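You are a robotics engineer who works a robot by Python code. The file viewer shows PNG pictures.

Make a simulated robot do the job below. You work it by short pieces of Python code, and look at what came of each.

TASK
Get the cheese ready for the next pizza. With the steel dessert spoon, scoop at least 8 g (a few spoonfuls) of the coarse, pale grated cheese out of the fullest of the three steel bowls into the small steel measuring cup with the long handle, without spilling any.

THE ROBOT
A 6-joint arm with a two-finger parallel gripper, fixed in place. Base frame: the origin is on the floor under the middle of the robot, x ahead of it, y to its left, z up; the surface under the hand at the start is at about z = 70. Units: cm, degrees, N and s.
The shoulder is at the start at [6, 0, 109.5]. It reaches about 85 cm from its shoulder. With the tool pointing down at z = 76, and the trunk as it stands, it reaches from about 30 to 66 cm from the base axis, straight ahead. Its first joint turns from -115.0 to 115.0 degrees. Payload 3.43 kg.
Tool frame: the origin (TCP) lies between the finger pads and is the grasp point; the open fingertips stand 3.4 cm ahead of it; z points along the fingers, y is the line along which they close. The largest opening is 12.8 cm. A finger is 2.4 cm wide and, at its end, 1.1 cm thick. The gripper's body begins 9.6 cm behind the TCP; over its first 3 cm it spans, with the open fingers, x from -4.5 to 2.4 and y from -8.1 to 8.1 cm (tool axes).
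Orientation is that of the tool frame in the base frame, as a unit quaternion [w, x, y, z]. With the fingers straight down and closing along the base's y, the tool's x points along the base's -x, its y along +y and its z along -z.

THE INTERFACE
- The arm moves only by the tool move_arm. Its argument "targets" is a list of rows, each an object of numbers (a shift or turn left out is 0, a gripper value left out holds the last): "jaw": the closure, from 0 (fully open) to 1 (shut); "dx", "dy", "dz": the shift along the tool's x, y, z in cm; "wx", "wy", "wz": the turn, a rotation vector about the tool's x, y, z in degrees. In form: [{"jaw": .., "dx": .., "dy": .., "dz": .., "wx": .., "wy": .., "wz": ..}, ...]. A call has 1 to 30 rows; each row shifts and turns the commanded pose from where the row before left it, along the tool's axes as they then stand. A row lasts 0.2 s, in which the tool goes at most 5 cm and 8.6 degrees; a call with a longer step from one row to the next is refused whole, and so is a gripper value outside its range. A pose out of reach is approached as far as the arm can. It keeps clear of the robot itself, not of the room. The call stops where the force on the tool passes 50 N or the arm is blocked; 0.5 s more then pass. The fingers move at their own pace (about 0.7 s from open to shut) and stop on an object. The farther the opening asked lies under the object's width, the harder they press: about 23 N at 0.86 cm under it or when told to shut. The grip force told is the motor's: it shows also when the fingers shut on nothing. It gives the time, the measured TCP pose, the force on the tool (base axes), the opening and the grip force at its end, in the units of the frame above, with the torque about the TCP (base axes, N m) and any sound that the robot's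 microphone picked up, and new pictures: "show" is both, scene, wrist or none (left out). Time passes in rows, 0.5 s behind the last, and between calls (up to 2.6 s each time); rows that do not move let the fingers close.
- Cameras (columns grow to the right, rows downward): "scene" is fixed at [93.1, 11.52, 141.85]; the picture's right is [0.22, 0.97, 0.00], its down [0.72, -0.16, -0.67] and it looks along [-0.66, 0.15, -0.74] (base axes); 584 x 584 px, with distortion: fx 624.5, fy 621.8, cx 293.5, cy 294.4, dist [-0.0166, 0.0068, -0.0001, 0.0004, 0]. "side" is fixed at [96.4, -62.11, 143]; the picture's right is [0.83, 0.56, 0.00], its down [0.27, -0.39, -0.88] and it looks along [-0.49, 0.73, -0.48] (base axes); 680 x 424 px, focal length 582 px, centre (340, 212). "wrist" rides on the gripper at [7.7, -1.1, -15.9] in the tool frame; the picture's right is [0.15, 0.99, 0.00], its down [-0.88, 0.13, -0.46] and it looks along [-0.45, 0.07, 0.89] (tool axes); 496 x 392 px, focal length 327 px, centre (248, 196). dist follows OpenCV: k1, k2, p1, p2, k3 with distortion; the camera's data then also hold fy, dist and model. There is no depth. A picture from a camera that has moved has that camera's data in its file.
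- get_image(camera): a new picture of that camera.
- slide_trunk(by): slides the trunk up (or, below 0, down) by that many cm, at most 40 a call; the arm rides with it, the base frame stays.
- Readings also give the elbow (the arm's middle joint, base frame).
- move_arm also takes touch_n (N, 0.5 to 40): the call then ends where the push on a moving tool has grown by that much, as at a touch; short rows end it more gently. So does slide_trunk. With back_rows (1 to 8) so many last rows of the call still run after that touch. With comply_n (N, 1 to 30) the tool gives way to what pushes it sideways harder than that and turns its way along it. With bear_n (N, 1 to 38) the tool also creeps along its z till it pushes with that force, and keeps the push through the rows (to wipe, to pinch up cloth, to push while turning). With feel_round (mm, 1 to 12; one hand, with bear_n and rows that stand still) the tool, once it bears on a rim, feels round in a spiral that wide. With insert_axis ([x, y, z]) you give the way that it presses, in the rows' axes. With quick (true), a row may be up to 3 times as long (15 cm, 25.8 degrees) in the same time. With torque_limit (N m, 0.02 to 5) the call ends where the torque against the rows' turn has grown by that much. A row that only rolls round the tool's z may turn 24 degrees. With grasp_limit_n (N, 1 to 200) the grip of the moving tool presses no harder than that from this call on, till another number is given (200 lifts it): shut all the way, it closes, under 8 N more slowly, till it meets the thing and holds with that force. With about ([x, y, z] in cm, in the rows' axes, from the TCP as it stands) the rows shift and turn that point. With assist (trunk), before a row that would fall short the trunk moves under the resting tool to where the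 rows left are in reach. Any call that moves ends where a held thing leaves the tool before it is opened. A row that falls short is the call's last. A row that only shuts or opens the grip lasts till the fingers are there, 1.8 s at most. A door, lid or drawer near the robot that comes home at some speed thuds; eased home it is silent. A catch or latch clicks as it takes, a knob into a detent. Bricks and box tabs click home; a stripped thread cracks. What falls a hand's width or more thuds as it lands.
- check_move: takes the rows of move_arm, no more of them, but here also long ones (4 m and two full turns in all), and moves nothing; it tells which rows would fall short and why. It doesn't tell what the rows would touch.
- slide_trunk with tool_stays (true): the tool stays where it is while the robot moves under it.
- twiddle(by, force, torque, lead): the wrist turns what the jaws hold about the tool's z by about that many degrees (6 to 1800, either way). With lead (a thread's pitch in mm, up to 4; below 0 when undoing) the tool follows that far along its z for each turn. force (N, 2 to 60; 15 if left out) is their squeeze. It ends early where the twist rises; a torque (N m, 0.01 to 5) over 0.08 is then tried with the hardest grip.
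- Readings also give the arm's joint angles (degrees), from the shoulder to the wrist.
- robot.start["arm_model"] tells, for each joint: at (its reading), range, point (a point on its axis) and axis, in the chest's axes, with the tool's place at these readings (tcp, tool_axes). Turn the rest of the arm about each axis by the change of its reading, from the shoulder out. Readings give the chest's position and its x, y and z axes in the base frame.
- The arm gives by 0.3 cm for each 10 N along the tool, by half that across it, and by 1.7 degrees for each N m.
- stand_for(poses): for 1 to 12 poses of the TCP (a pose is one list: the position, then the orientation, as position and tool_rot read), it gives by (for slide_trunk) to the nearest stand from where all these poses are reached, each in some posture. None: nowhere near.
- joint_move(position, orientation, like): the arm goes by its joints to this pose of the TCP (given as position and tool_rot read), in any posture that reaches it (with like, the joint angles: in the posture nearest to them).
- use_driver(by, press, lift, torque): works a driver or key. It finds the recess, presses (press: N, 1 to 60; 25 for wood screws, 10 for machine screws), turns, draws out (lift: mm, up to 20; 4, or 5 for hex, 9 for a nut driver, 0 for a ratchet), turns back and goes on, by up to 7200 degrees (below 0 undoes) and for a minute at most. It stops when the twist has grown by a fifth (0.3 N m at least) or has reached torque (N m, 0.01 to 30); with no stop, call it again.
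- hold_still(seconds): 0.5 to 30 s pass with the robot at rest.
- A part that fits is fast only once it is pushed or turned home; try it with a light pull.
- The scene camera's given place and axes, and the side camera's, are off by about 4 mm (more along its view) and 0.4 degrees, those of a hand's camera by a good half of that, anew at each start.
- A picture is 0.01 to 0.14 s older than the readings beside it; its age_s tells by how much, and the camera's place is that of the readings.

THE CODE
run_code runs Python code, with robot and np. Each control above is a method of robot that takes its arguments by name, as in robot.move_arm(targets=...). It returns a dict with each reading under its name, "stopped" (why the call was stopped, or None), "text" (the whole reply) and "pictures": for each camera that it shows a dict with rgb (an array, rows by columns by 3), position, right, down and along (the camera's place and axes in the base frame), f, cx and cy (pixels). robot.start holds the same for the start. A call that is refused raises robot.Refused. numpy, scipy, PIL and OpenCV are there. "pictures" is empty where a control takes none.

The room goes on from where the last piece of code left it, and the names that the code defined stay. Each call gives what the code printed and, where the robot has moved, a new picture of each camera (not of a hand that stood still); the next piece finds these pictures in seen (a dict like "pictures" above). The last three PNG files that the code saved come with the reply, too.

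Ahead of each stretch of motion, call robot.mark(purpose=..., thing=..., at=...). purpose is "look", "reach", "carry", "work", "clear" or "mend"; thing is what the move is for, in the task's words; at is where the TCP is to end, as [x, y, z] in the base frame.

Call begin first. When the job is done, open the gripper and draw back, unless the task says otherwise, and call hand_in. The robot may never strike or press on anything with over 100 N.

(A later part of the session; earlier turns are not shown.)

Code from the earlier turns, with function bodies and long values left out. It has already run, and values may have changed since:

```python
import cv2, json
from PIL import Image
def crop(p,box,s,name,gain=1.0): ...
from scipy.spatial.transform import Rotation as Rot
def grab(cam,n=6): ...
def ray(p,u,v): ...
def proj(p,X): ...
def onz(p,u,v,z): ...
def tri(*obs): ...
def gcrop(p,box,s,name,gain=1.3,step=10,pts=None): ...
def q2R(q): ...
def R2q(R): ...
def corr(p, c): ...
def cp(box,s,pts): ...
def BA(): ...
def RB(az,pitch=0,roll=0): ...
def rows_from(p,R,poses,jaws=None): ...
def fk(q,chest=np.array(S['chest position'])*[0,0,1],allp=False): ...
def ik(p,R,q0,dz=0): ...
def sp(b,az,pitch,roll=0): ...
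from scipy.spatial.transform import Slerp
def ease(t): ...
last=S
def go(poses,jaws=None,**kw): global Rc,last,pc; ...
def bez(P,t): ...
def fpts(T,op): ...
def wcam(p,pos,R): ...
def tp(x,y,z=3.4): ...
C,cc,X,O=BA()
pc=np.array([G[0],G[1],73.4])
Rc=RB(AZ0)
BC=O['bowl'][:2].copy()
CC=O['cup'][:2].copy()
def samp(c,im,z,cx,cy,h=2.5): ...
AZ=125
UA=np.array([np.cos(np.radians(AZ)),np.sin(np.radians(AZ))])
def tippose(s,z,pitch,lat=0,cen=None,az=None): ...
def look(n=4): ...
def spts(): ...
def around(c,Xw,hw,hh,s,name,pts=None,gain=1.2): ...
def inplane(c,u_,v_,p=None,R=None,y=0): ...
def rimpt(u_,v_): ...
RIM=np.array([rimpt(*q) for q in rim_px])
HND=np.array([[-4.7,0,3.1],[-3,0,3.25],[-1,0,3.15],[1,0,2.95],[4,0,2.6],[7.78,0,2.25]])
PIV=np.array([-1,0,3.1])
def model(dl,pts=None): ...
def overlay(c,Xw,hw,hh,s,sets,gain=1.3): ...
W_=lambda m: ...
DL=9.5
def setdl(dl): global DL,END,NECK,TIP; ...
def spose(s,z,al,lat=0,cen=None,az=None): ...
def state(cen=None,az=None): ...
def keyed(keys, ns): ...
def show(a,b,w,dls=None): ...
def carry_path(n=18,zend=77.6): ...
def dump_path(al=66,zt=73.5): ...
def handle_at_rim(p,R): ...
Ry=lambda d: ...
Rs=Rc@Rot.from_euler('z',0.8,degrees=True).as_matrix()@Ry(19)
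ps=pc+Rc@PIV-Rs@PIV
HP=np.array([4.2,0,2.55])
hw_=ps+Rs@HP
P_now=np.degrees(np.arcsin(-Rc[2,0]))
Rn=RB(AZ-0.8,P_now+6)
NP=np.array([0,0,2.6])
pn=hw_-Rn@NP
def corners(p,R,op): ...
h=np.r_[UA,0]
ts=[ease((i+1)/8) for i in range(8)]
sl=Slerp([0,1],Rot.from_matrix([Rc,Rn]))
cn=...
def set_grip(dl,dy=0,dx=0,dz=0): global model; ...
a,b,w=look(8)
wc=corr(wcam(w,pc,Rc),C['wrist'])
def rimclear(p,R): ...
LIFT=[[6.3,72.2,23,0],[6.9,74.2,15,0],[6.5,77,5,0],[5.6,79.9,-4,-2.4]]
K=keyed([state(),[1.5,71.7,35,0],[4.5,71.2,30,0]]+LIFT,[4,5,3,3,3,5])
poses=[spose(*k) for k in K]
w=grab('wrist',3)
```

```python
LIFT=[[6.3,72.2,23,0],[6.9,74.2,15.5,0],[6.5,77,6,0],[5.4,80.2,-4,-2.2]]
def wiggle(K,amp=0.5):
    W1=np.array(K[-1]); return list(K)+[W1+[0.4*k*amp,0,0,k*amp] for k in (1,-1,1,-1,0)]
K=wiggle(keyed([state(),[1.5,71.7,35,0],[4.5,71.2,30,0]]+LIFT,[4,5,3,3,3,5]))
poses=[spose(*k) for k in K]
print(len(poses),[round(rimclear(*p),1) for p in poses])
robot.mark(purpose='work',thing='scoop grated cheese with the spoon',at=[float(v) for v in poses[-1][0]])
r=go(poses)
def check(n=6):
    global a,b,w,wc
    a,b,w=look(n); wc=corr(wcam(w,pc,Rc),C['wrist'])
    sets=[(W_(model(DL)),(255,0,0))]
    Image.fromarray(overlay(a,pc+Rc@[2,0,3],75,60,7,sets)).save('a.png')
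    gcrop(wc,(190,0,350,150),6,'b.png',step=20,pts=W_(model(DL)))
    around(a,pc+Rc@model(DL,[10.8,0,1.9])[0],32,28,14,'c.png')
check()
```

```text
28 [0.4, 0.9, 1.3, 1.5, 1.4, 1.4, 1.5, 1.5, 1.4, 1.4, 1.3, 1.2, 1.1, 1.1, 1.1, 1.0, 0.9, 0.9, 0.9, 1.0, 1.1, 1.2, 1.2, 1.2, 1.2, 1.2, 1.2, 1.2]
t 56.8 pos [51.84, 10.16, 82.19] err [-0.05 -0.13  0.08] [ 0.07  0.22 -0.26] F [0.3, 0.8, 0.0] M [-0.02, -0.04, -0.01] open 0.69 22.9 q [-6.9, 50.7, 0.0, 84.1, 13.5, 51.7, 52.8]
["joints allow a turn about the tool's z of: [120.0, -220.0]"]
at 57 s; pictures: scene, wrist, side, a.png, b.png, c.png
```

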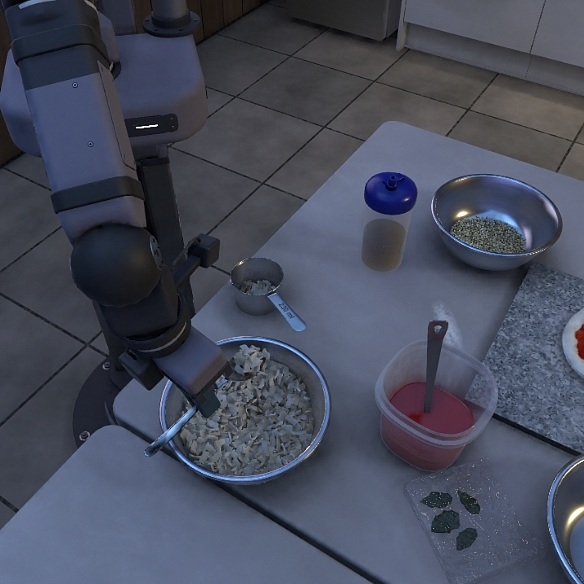

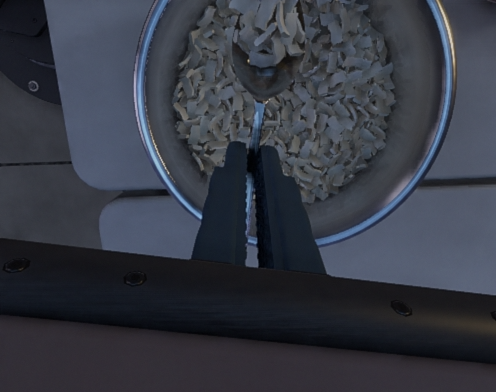

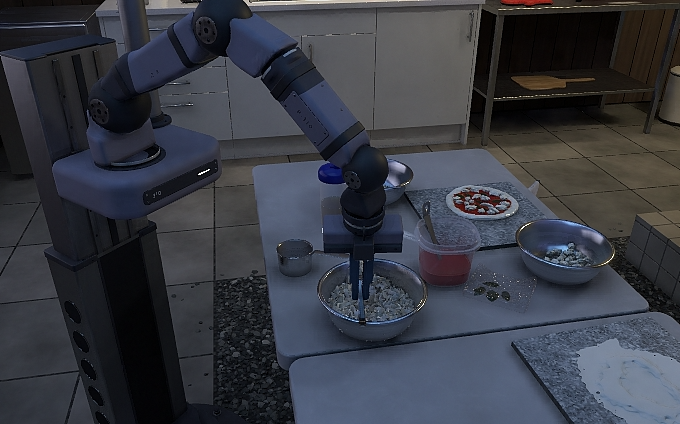

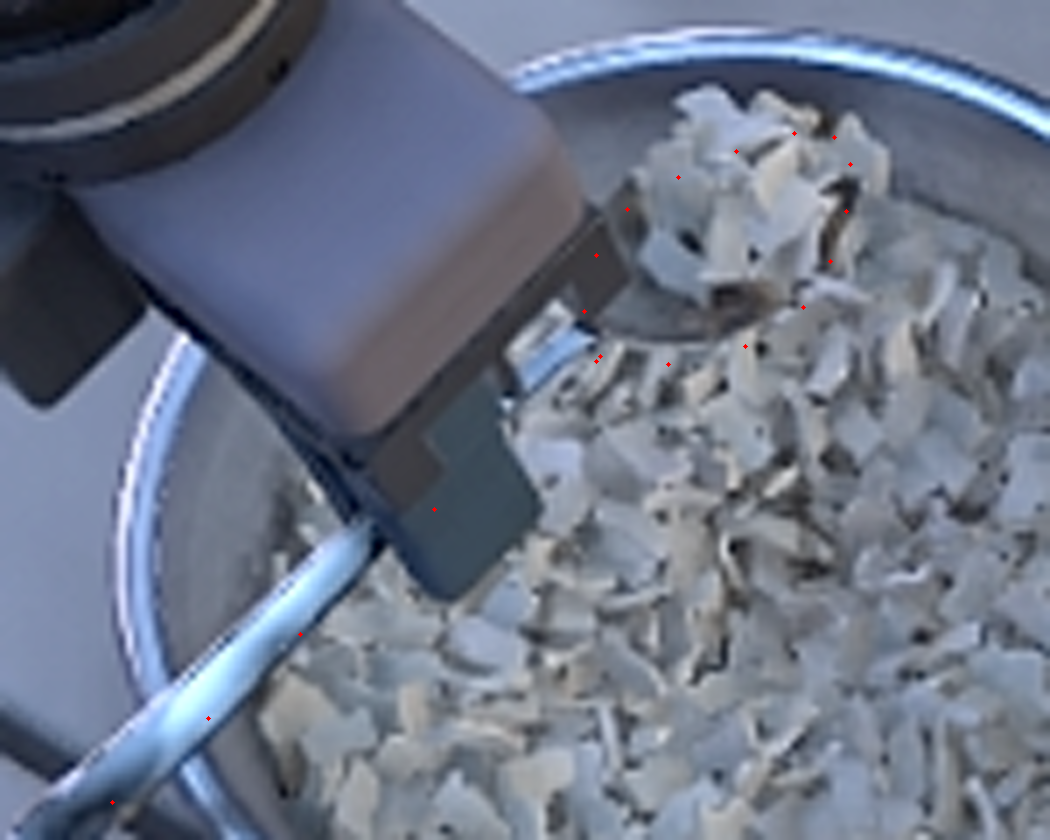

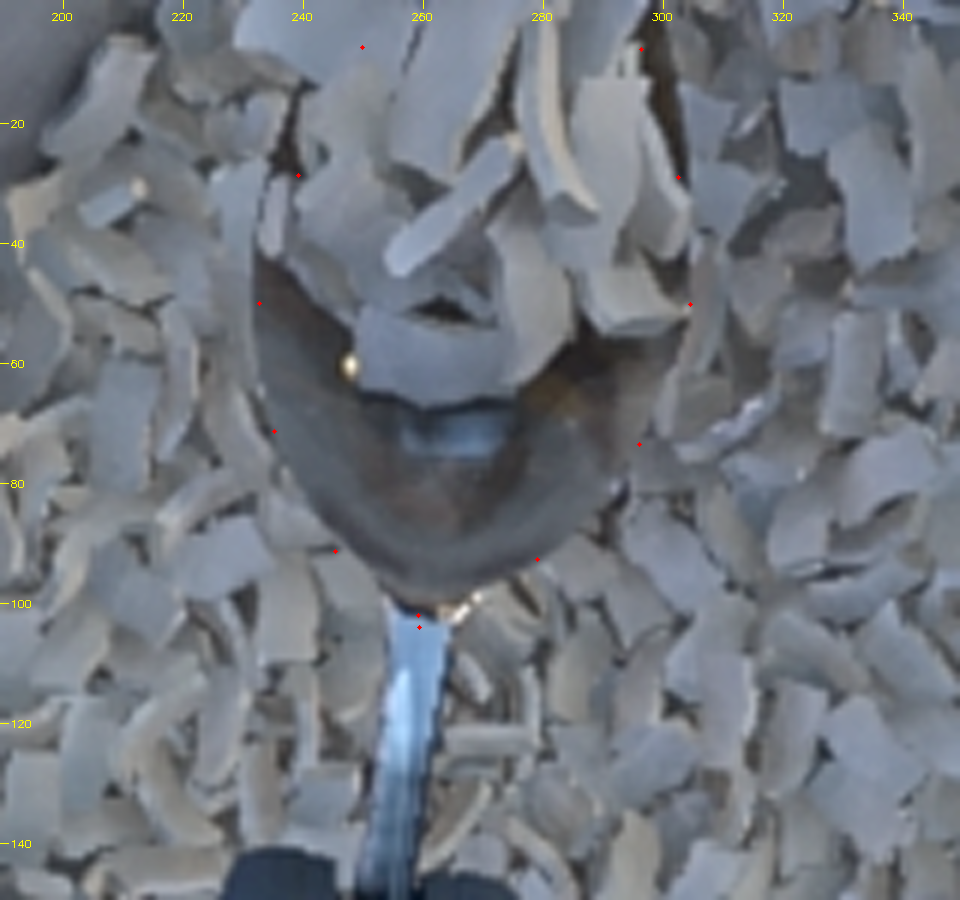

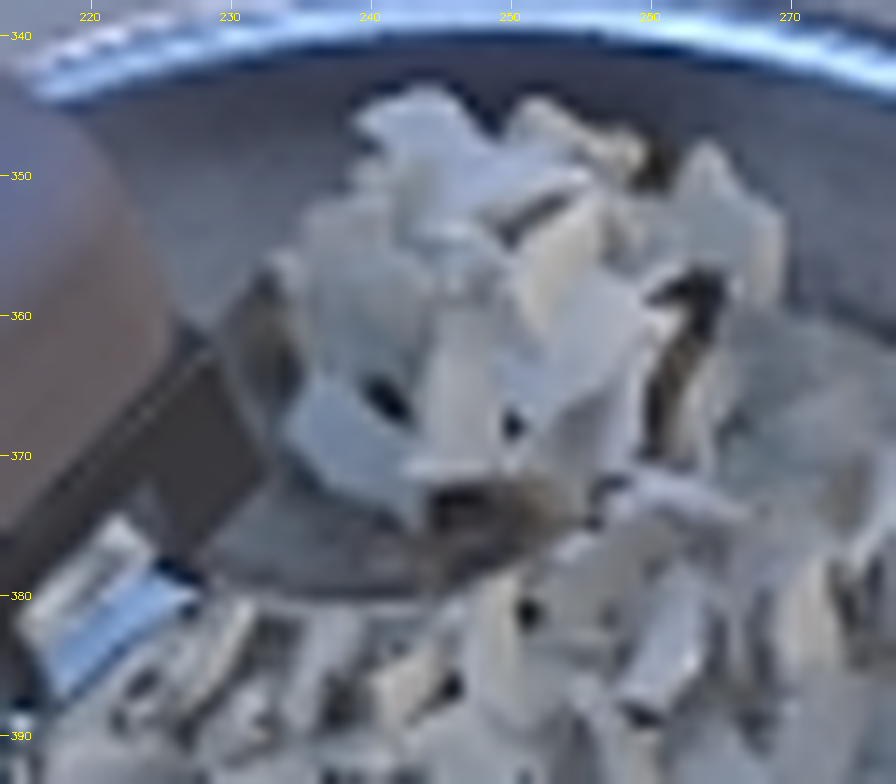

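```python
set_grip(12.3,dz=-0.2)
poses=carry_path(zend=77.4)
print([round(float(rimclear(*p)),1) for p in poses])
robot.mark(purpose='carry',thing='spoonful of grated cheese to the measuring cup',at=[float(v) for v in poses[-1][0]])
r=go(poses)
check()
q=np.array(last['joint angles'])
for p,R in dump_path(64)[3::3]+dump_path(64)[-1:]:
    q,e=ik(p,R,q); print(p.round(1),q.round(0),round(e,2),'cam',(p+R@[7.7,-1.1,-15.9]).round(1),'fingers',corners(p,R,.7)[:,2].min().round(1))
```

```text
[1.4, 1.4, 1.4, 1.4, 1.5, 1.6, 1.7, 1.4, 1.2, 1.3, 1.2, 2.2, 3.2, 3.9, 4.5, 5.0, 5.3, 5.4]
t 60.8 pos [32.7, 14.13, 78.95] err [-0.02 -0.13 -0.03] [ 0.07  0.22 -0.26] F [-0.4, -1.4, -0.9] M [-0.02, 0.0, -0.02] open 0.7 23.2 q [-18.5, 34.8, 0.0, 129.7, 32.0, 22.1, 42.8]
["joints allow a turn about the tool's z of: [130.0, -210.0]"]
[32.3 14.9 80.7] [-35.  30.   0. 133. -23.  19. 112.] 0.0 cam [25.9 22.1 95.6] fingers 77.2
[31.5 16.  82.1] [-52.  32.   0. 130. -46.  34. 149.] 0.0 cam [22.8 26.6 93.3] fingers 78.5
[30.4 17.5 83. ] [-64.  41.   0. 122. -47.  52. 160.] 0.0 cam [20.2 30.2 89.9] fingers 79.6
[29.3 19.1 83.4] [-72.  51.   0. 111. -45.  67. 165.] 0.0 cam [18.4 32.8 86.1] fingers 80.5
[29.2 19.3 83.4] [-73.  52.   0. 110. -45.  69. 165.] 0.0 cam [18.2 33.  85.7] fingers 80.6
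at 61 s; pictures: scene, wrist, side, a.png, b.png, c.png
```

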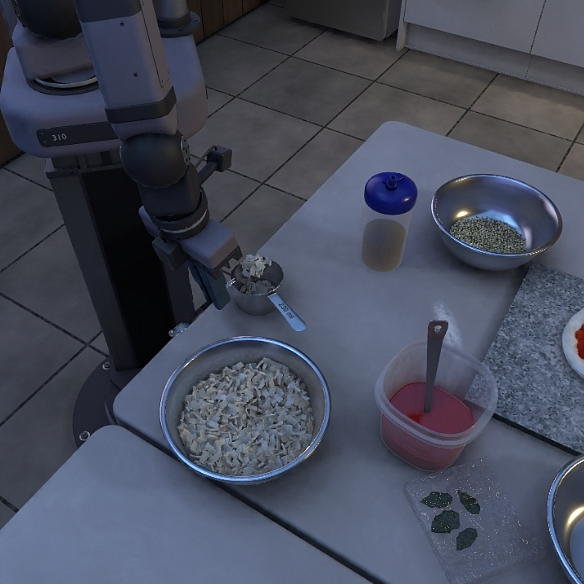

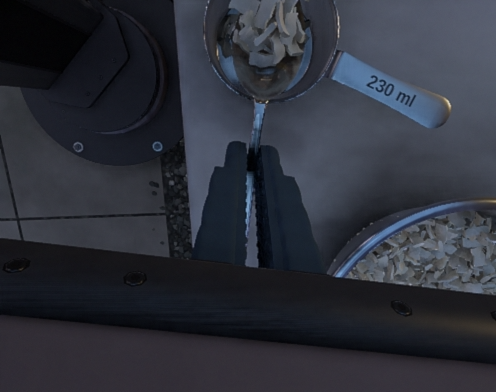

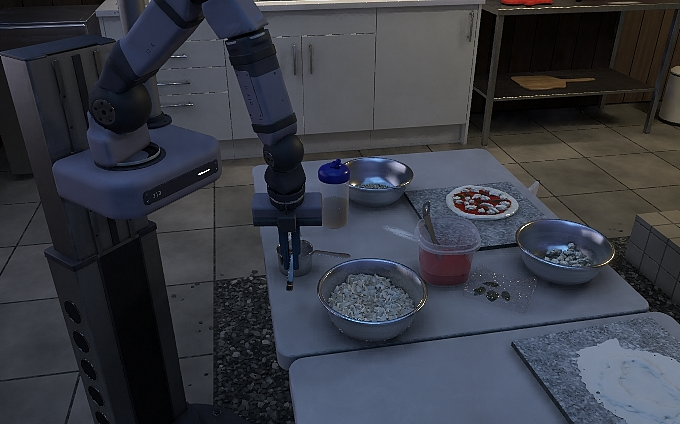

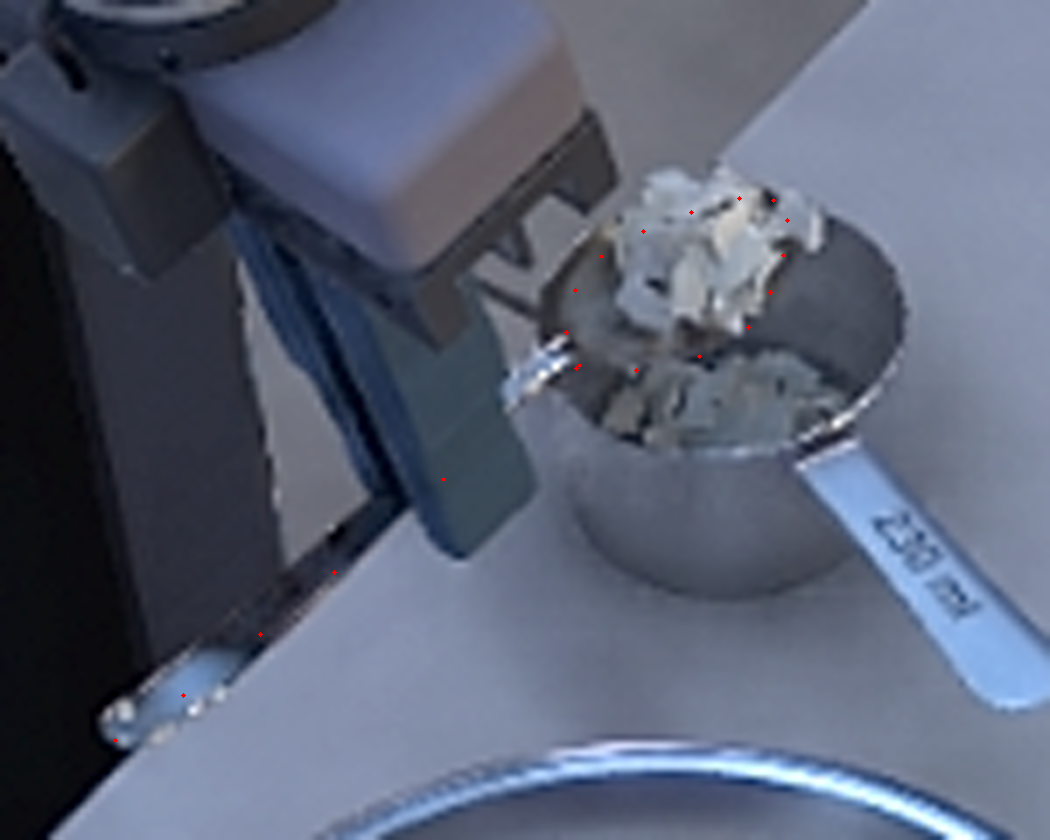

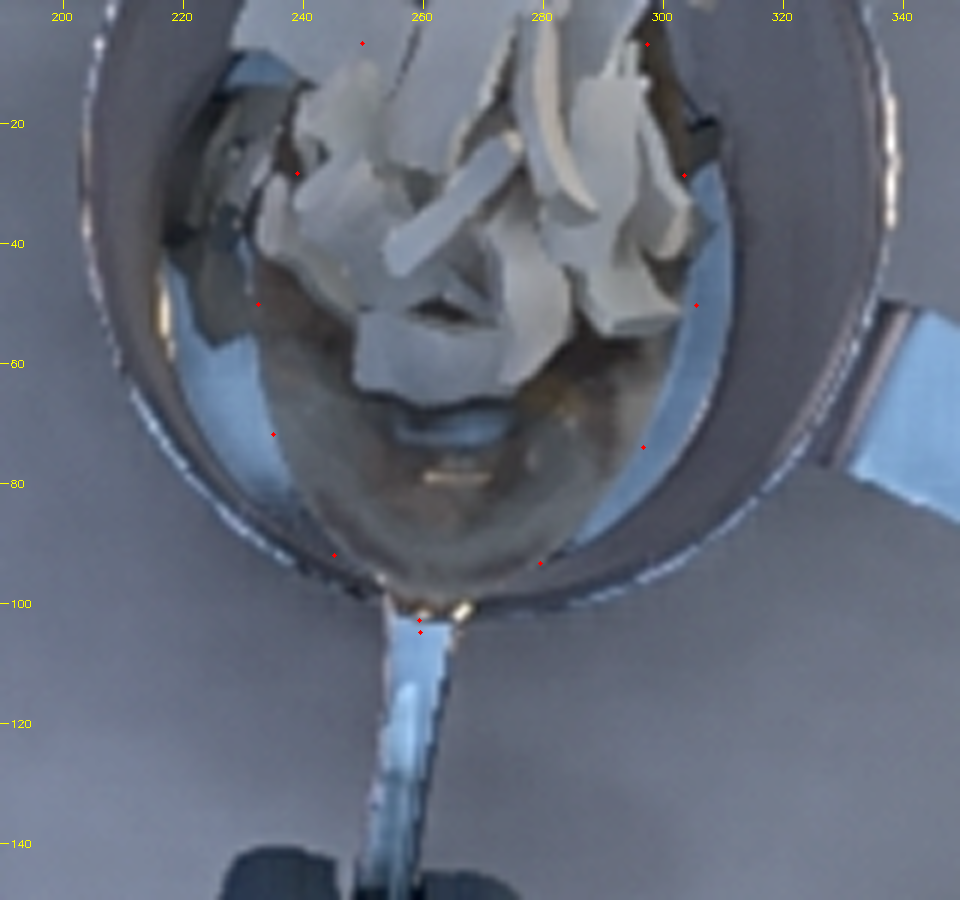

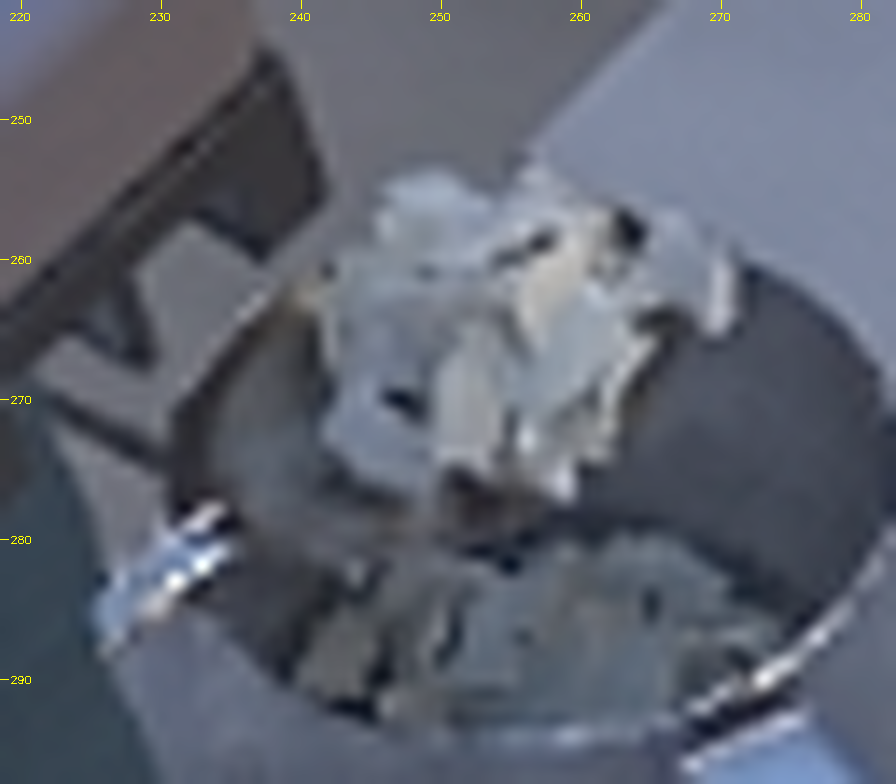

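```python
poses=dump_path(63,73.6)
robot.mark(purpose='work',thing='tip the grated cheese into the measuring cup',at=[float(v) for v in poses[-1][0]])
r=go(poses)
check()
```

```text
t 64.1 pos [29.32, 19.14, 83.44] err [ 0.04 -0.03 -0.05] [ 0.24 -0.01  0.03] F [0.2, -1.2, -0.6] M [-0.01, 0.02, -0.03] open 0.69 23.1 q [-72.4, 51.3, 0.0, 110.9, -45.2, 67.7, 164.8]
["joints allow a turn about the tool's z of: [0.0, -330.0]"]
at 64 s; pictures: scene, wrist, side, a.png, b.png, c.png
```

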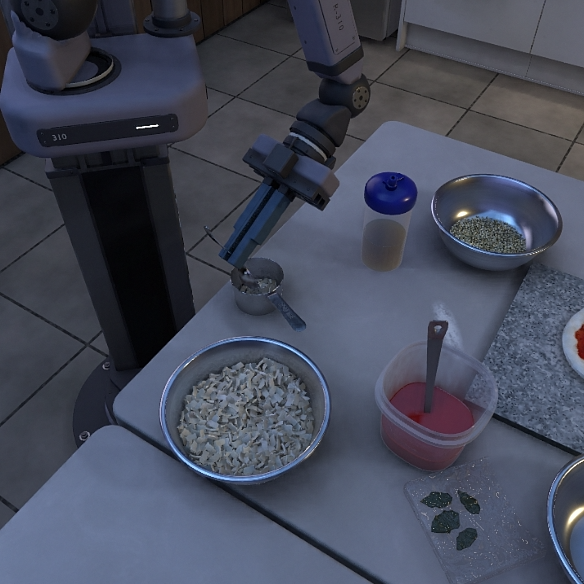

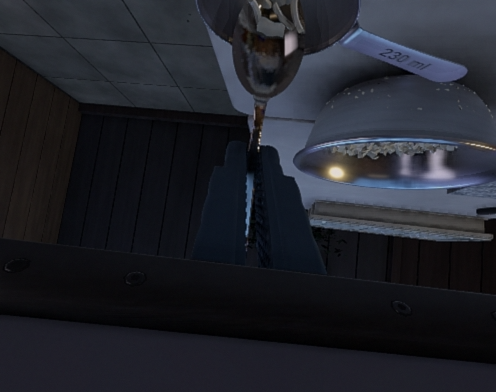

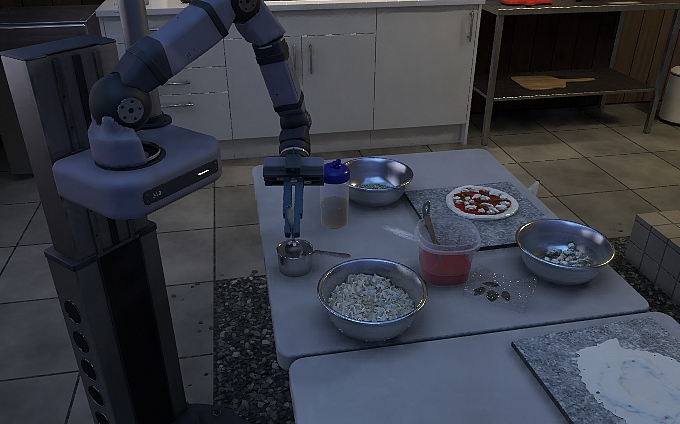

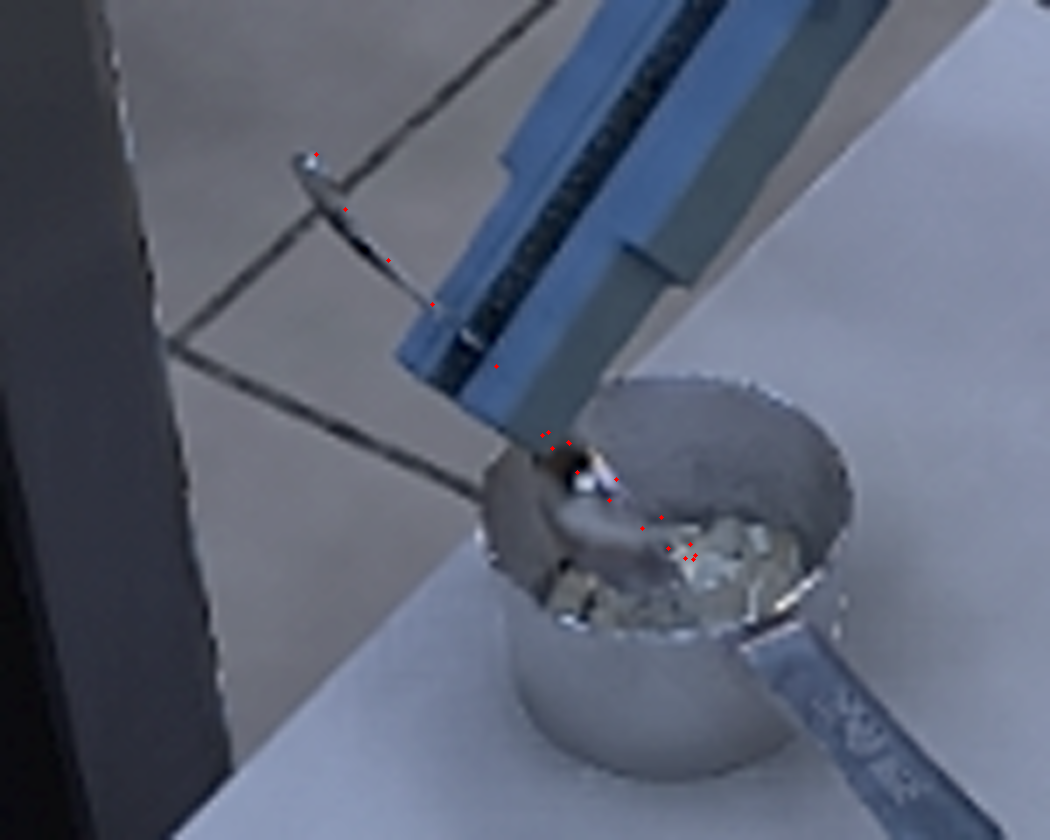

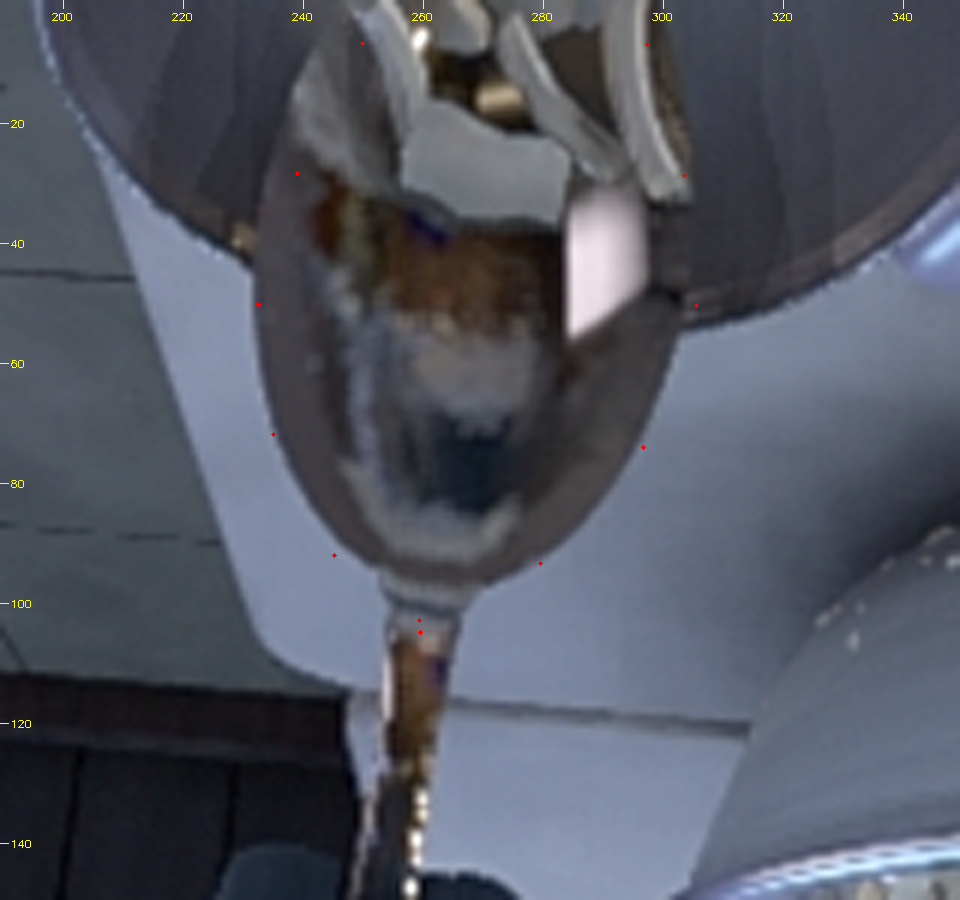

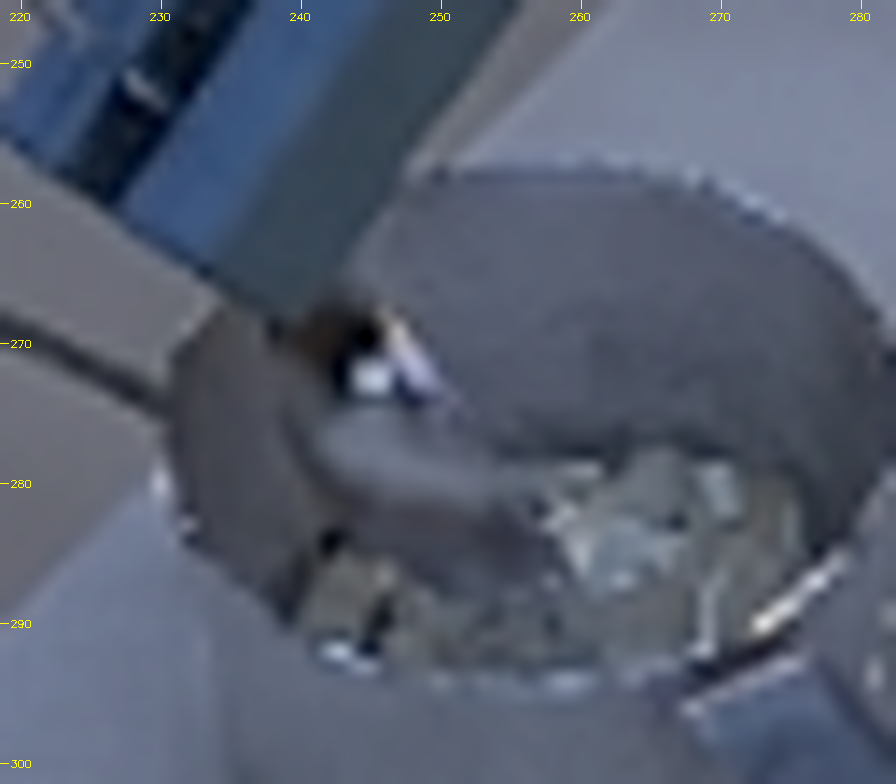

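```python
K=list(keyed([state(CC),[-0.2,74.1,75,0]],[4]))
W1=np.array(K[-1])
for k in (1,-1,1,0): K.append(W1+[0.3*k,0.25*k,0,0])
poses=[spose(*k,cen=CC) for k in K]
q,e=ik(*poses[-1],last['joint angles']); print(q.round(0),(poses[-1][0]+poses[-1][1]@[7.7,-1.1,-15.9]).round(1))
assert q[6]<169
r=go(poses)
check()
```

```text
[-77.  60.   0. 101. -44.  81. 166.] [17.2 34.5 83.1]
t 66.0 pos [28.37, 20.54, 84.21] err [ 0.12 -0.11 -0.05] [ 0.02  0.04 -0.03] F [0.5, 0.3, -1.1] M [0.02, 0.03, -0.02] open 0.69 22.6 q [-77.3, 60.1, 0.0, 101.1, -43.9, 81.1, 165.9]
["joints allow a turn about the tool's z of: [0.0, -330.0]"]
at 66 s; pictures: scene, wrist, side, a.png, b.png, c.png
```

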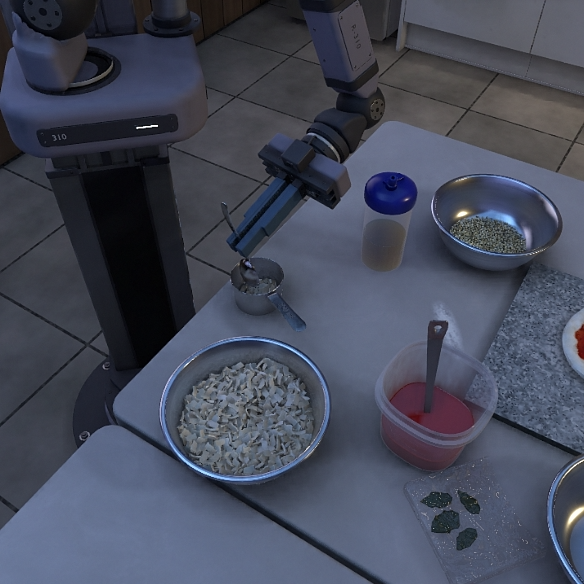

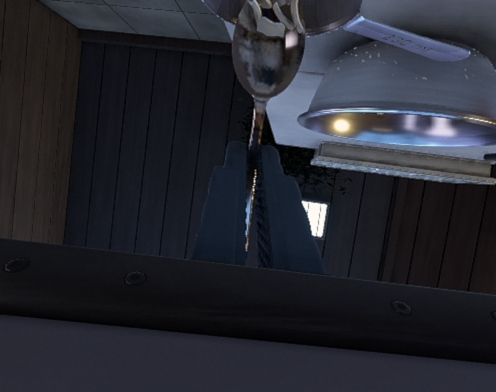

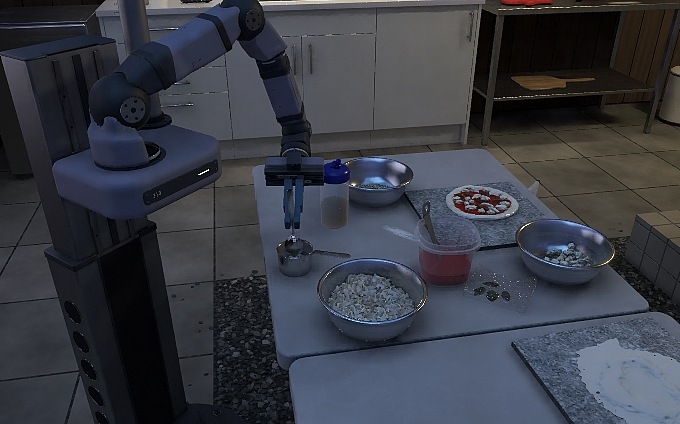

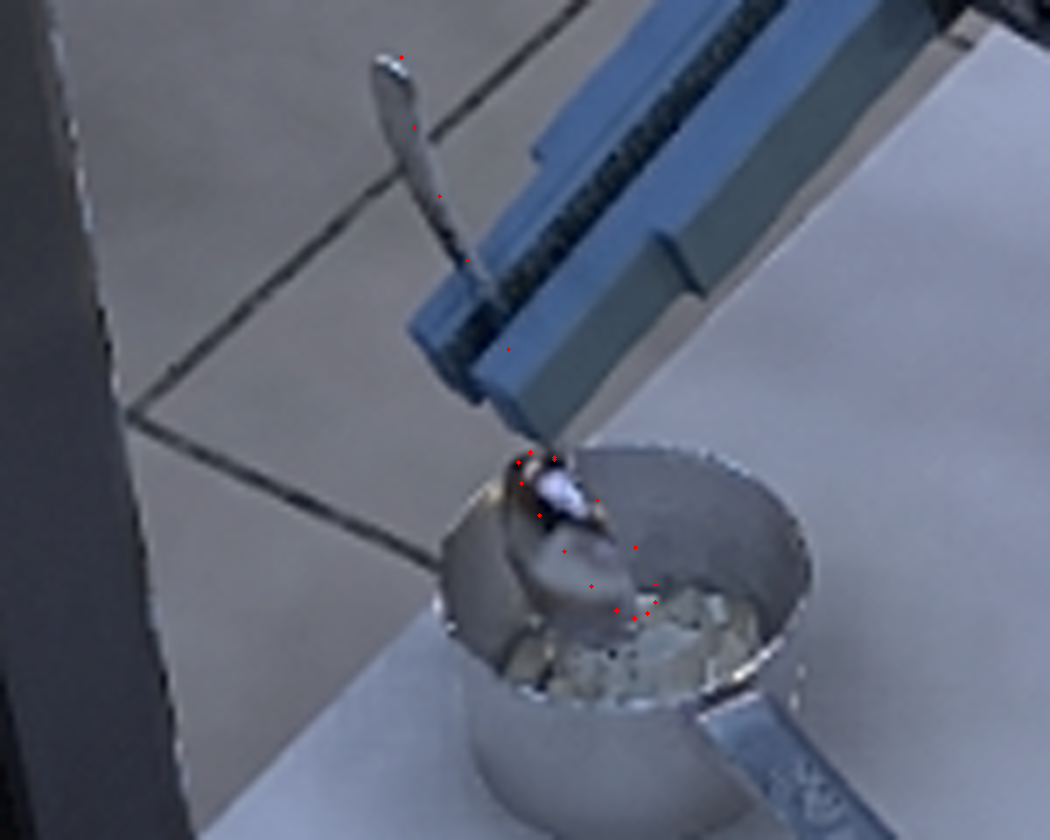

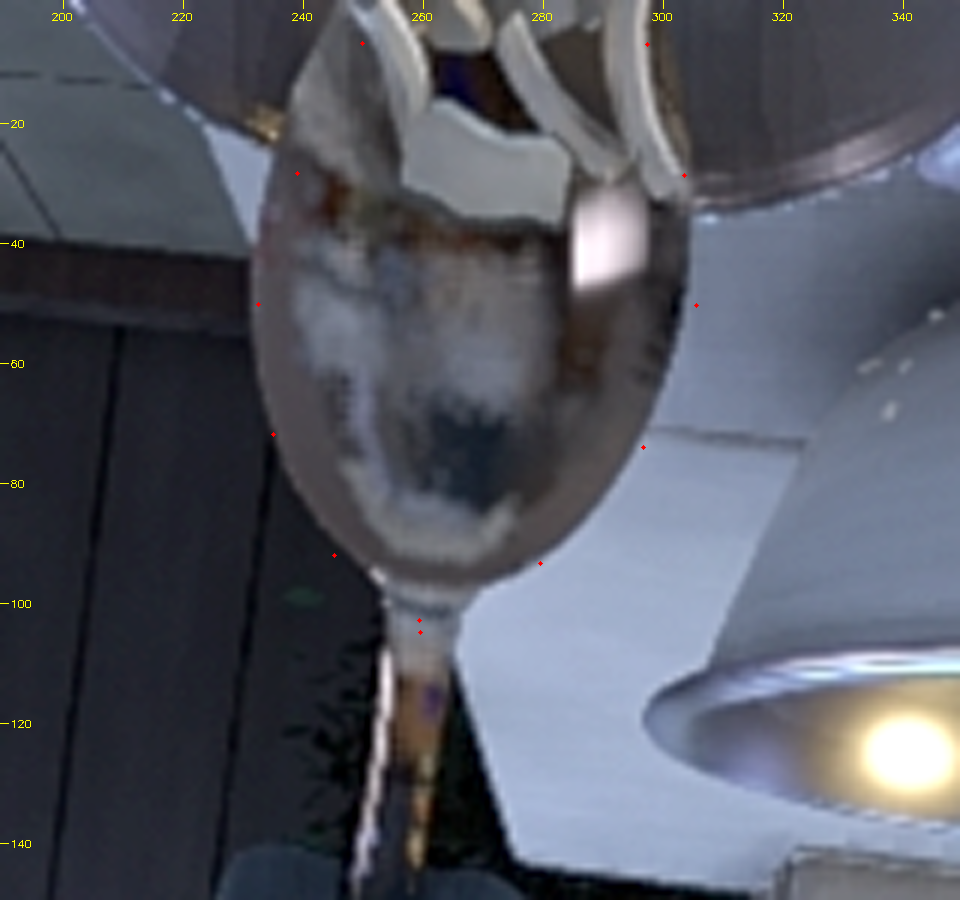

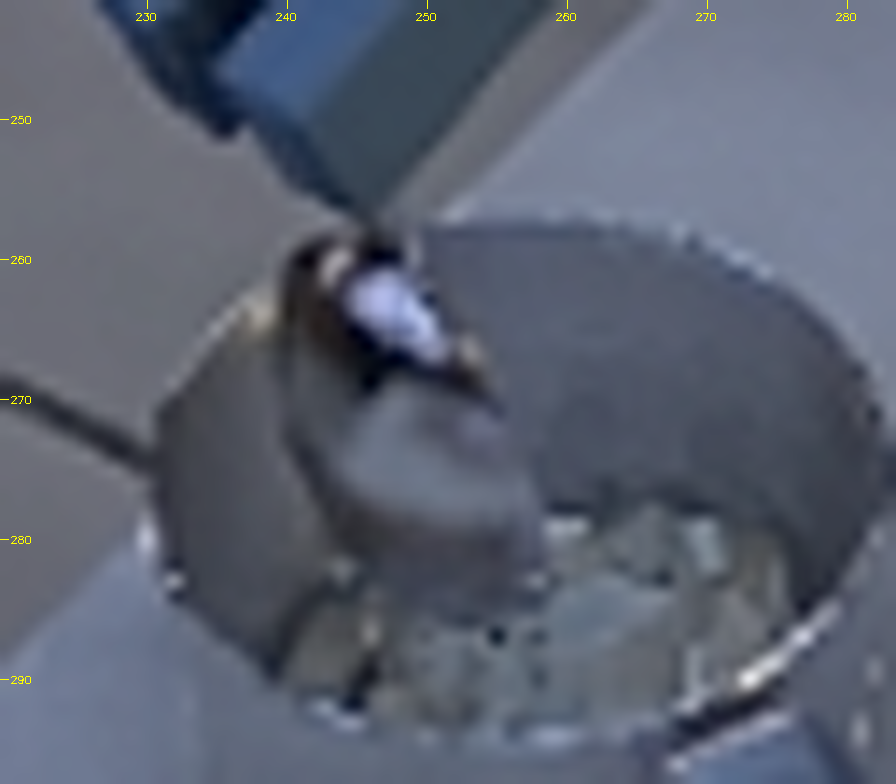

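```python
def back_path(lat):
    st=state()
    K=keyed([st,[st[0]+0.8,77.4,48,st[3]+0.1],[9,80.0,36,-8.5+lat*0.3],[-1.6,77.0,40,lat-0.6],[-2.7,74.6,43,lat]],[6,5,6,3])
    return [spose(*k) for k in K]
def scoop_path(lat,zb=71.2):
    se=6.3-0.12*abs(lat)
    K=keyed([state(),[0.6,71.7,39,lat],[4.4,zb,30,lat],[se,72.2,23,lat],[se+0.6,74.2,15.5,lat],[se+0.2,77,6,lat*0.6-0.3],[5.4,80.2,-4,-2.2]],[5,5,3,3,3,5])
    return [spose(*k) for k in wiggle(K)]
def vet(poses):
    rw=rows_from(pc,Rc,poses)
    print('rows',len(rw),'step',max(np.linalg.norm([x['dx'],x['dy'],x['dz']]) for x in rw).round(1),max(np.linalg.norm([x['wx'],x['wy'],x['wz']]) for x in rw).round(1),'rim',round(min(rimclear(*p) for p in poses),2))
    return min(rimclear(*p) for p in poses)
def cupclear(poses):
    pts=np.vstack([model(DL),model(DL,RIM*[1,0.6,1]+[0,0,0.7]),model(DL,[[10.3,0,3.1]]),[[x,y,3.4] for x in(-1.2,1.2) for y in(-1.4,1.4)]])
    m=9
    for p,R in poses:
        Wp=p+pts@R.T; rr=np.linalg.norm(Wp[:,:2]-CC,axis=1); m=min(m,np.hypot(rr-4,np.maximum(Wp[:,2]-75.15,0)).min())
    return round(float(m),2)
poses=back_path(2.0); print('cup',cupclear(poses)); assert vet(poses)>0.6 and cupclear(poses)>0.6
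robot.mark(purpose='carry',thing='steel dessert spoon back to the cheese bowl',at=[float(v) for v in poses[-1][0]])
r=go(poses)
wb=grab('wrist',1)
poses=scoop_path(2.0); assert vet(poses)>0.5
robot.mark(purpose='work',thing='scoop grated cheese with the spoon',at=[float(v) for v in poses[-1][0]])
r=go(poses)
check()
```

```text
cup 2.47
rows 20 step 3.4 5.6 rim 1.95
t 70.4 pos [57.28, 9.69, 83.06] err [-0.11 -0.06 -0.03] [-0.13 -0.25  0.16] F [0.1, -0.7, -0.2] M [-0.01, 0.0, 0.0] open 0.69 23.0 q [-27.0, 53.5, 0.0, 86.6, -52.2, 47.7, 121.1]
["joints allow a turn about the tool's z of: [50.0, -290.0]"]
rows 29 step 1.1 3.4 rim 0.51
t 76.7 pos [51.92, 10.26, 81.95] err [ 0.07 -0.09  0.05] [ 0.41  0.08 -0.18] F [0.2, 0.3, 0.0] M [-0.07, -0.01, 0.0] open 0.69 22.9 q [-7.4, 51.0, 0.0, 83.9, 12.5, 51.3, 53.9]
["joints allow a turn about the tool's z of: [110.0, -220.0]"]
at 77 s; pictures: scene, wrist, side, a.png, b.png, c.png
```

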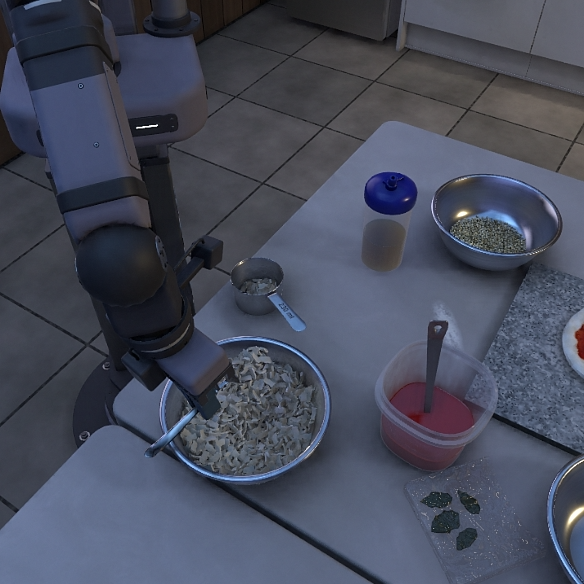

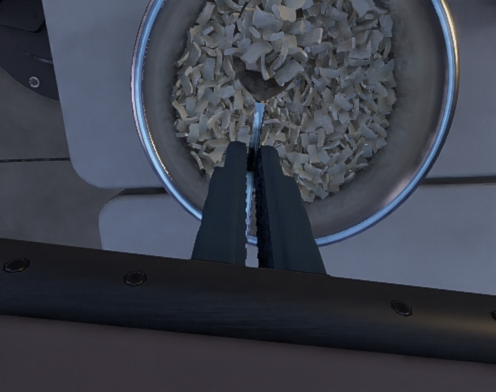

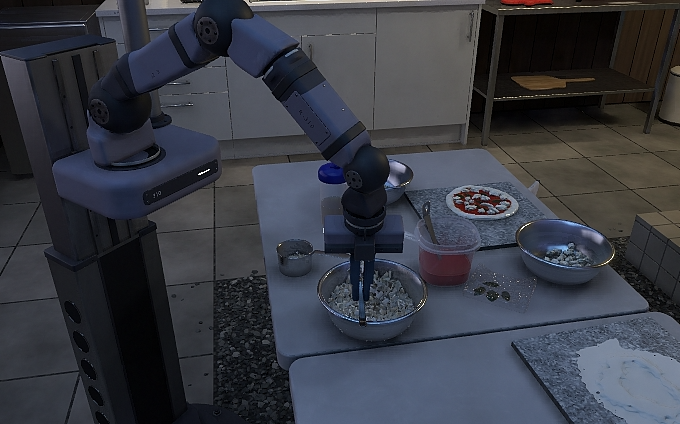

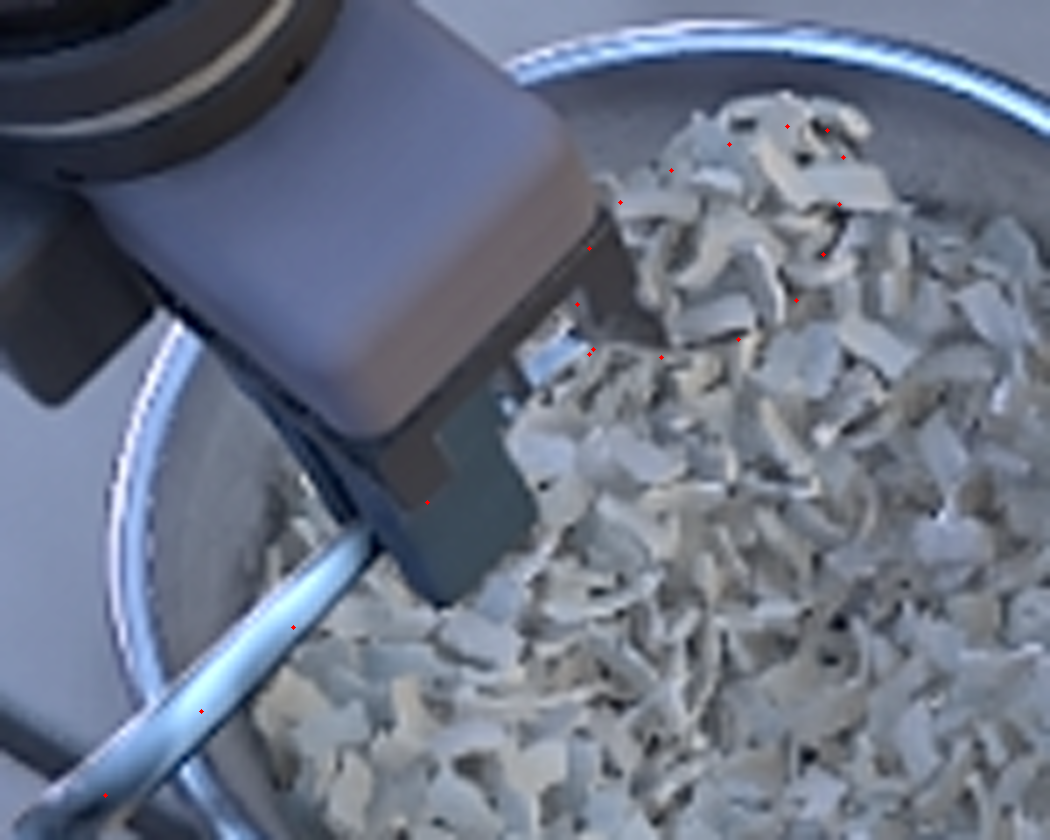

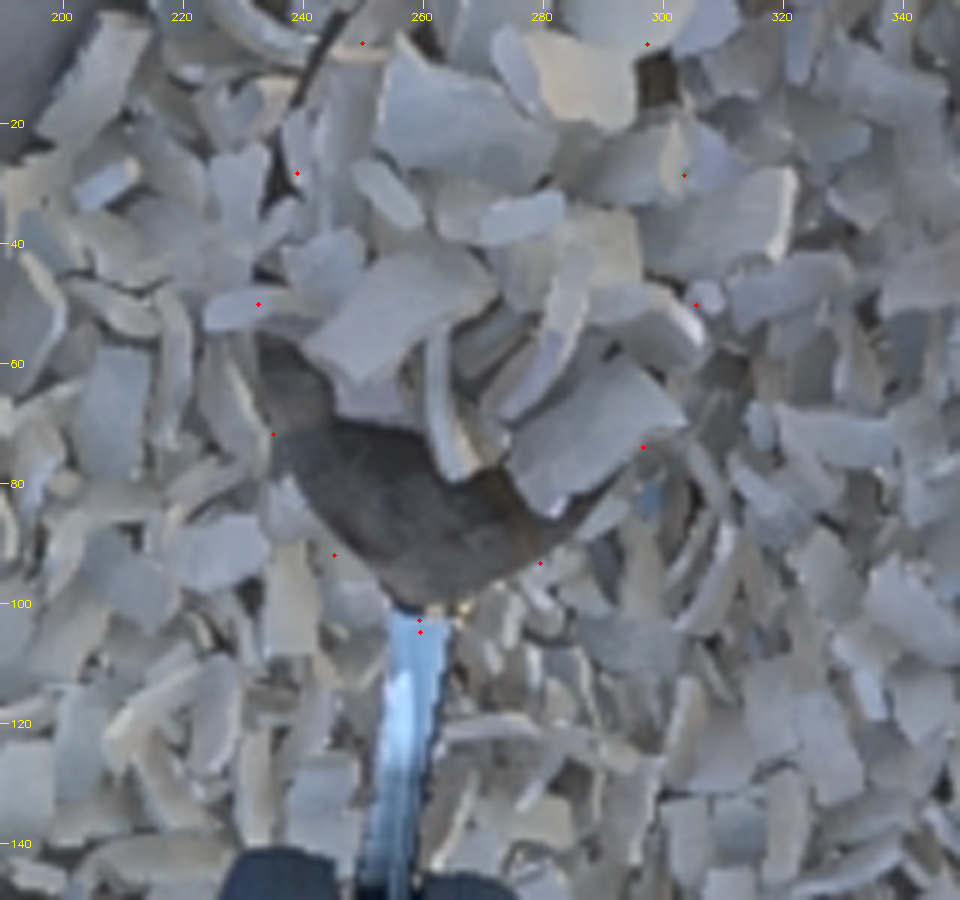

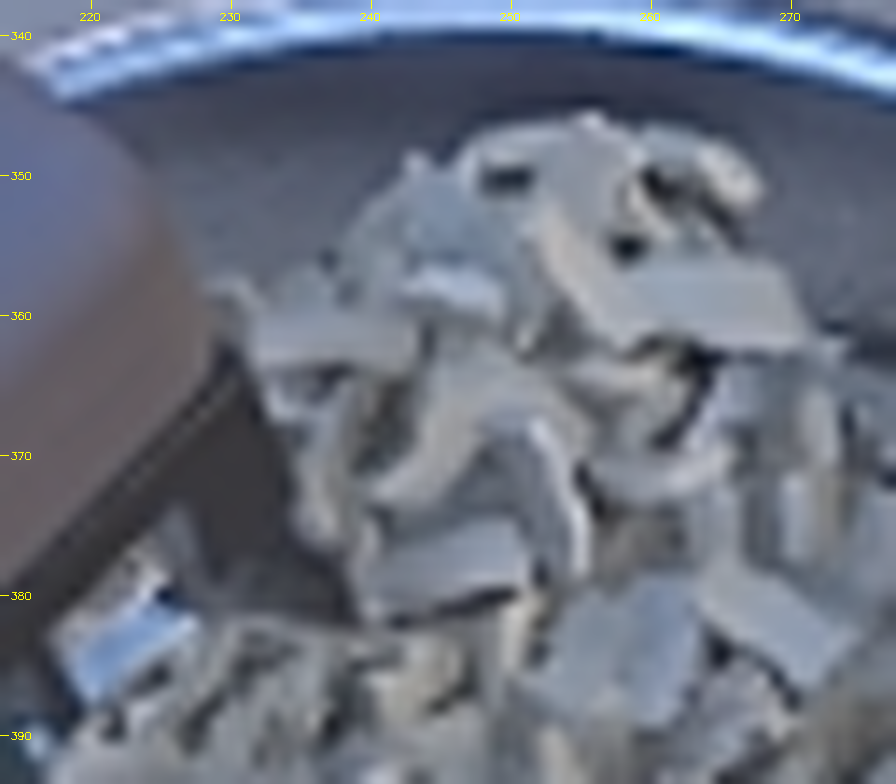

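```python
wpre=w
poses=carry_path(n=20,zend=77.3); vet(poses); print(cupclear(poses))
robot.mark(purpose='carry',thing='spoonful of grated cheese to the measuring cup',at=[float(v) for v in poses[-1][0]])
r=go(poses)
check()
ims=[np.clip(x['rgb'][0:115,205:335].astype(float)*1.6,0,255).astype(np.uint8) for x in (wb,wpre,w)]
Image.fromarray(cv2.resize(np.hstack(ims),None,fx=4,fy=4,interpolation=cv2.INTER_CUBIC)).save('b.png')
```

```text
rows 20 step 1.6 0.0 rim 0.91
1.04
t 81.6 pos [32.78, 14.19, 79.1] err [ 0.07 -0.09  0.1 ] [ 0.25  0.04 -0.15] F [0.0, -0.2, 0.1] M [0.01, -0.01, -0.01] open 0.7 22.9 q [-19.1, 34.7, 0.0, 129.7, 30.1, 21.7, 45.4]
["joints allow a turn about the tool's z of: [130.0, -220.0]"]
at 82 s; pictures: scene, wrist, side, a.png, c.png, b.png
```

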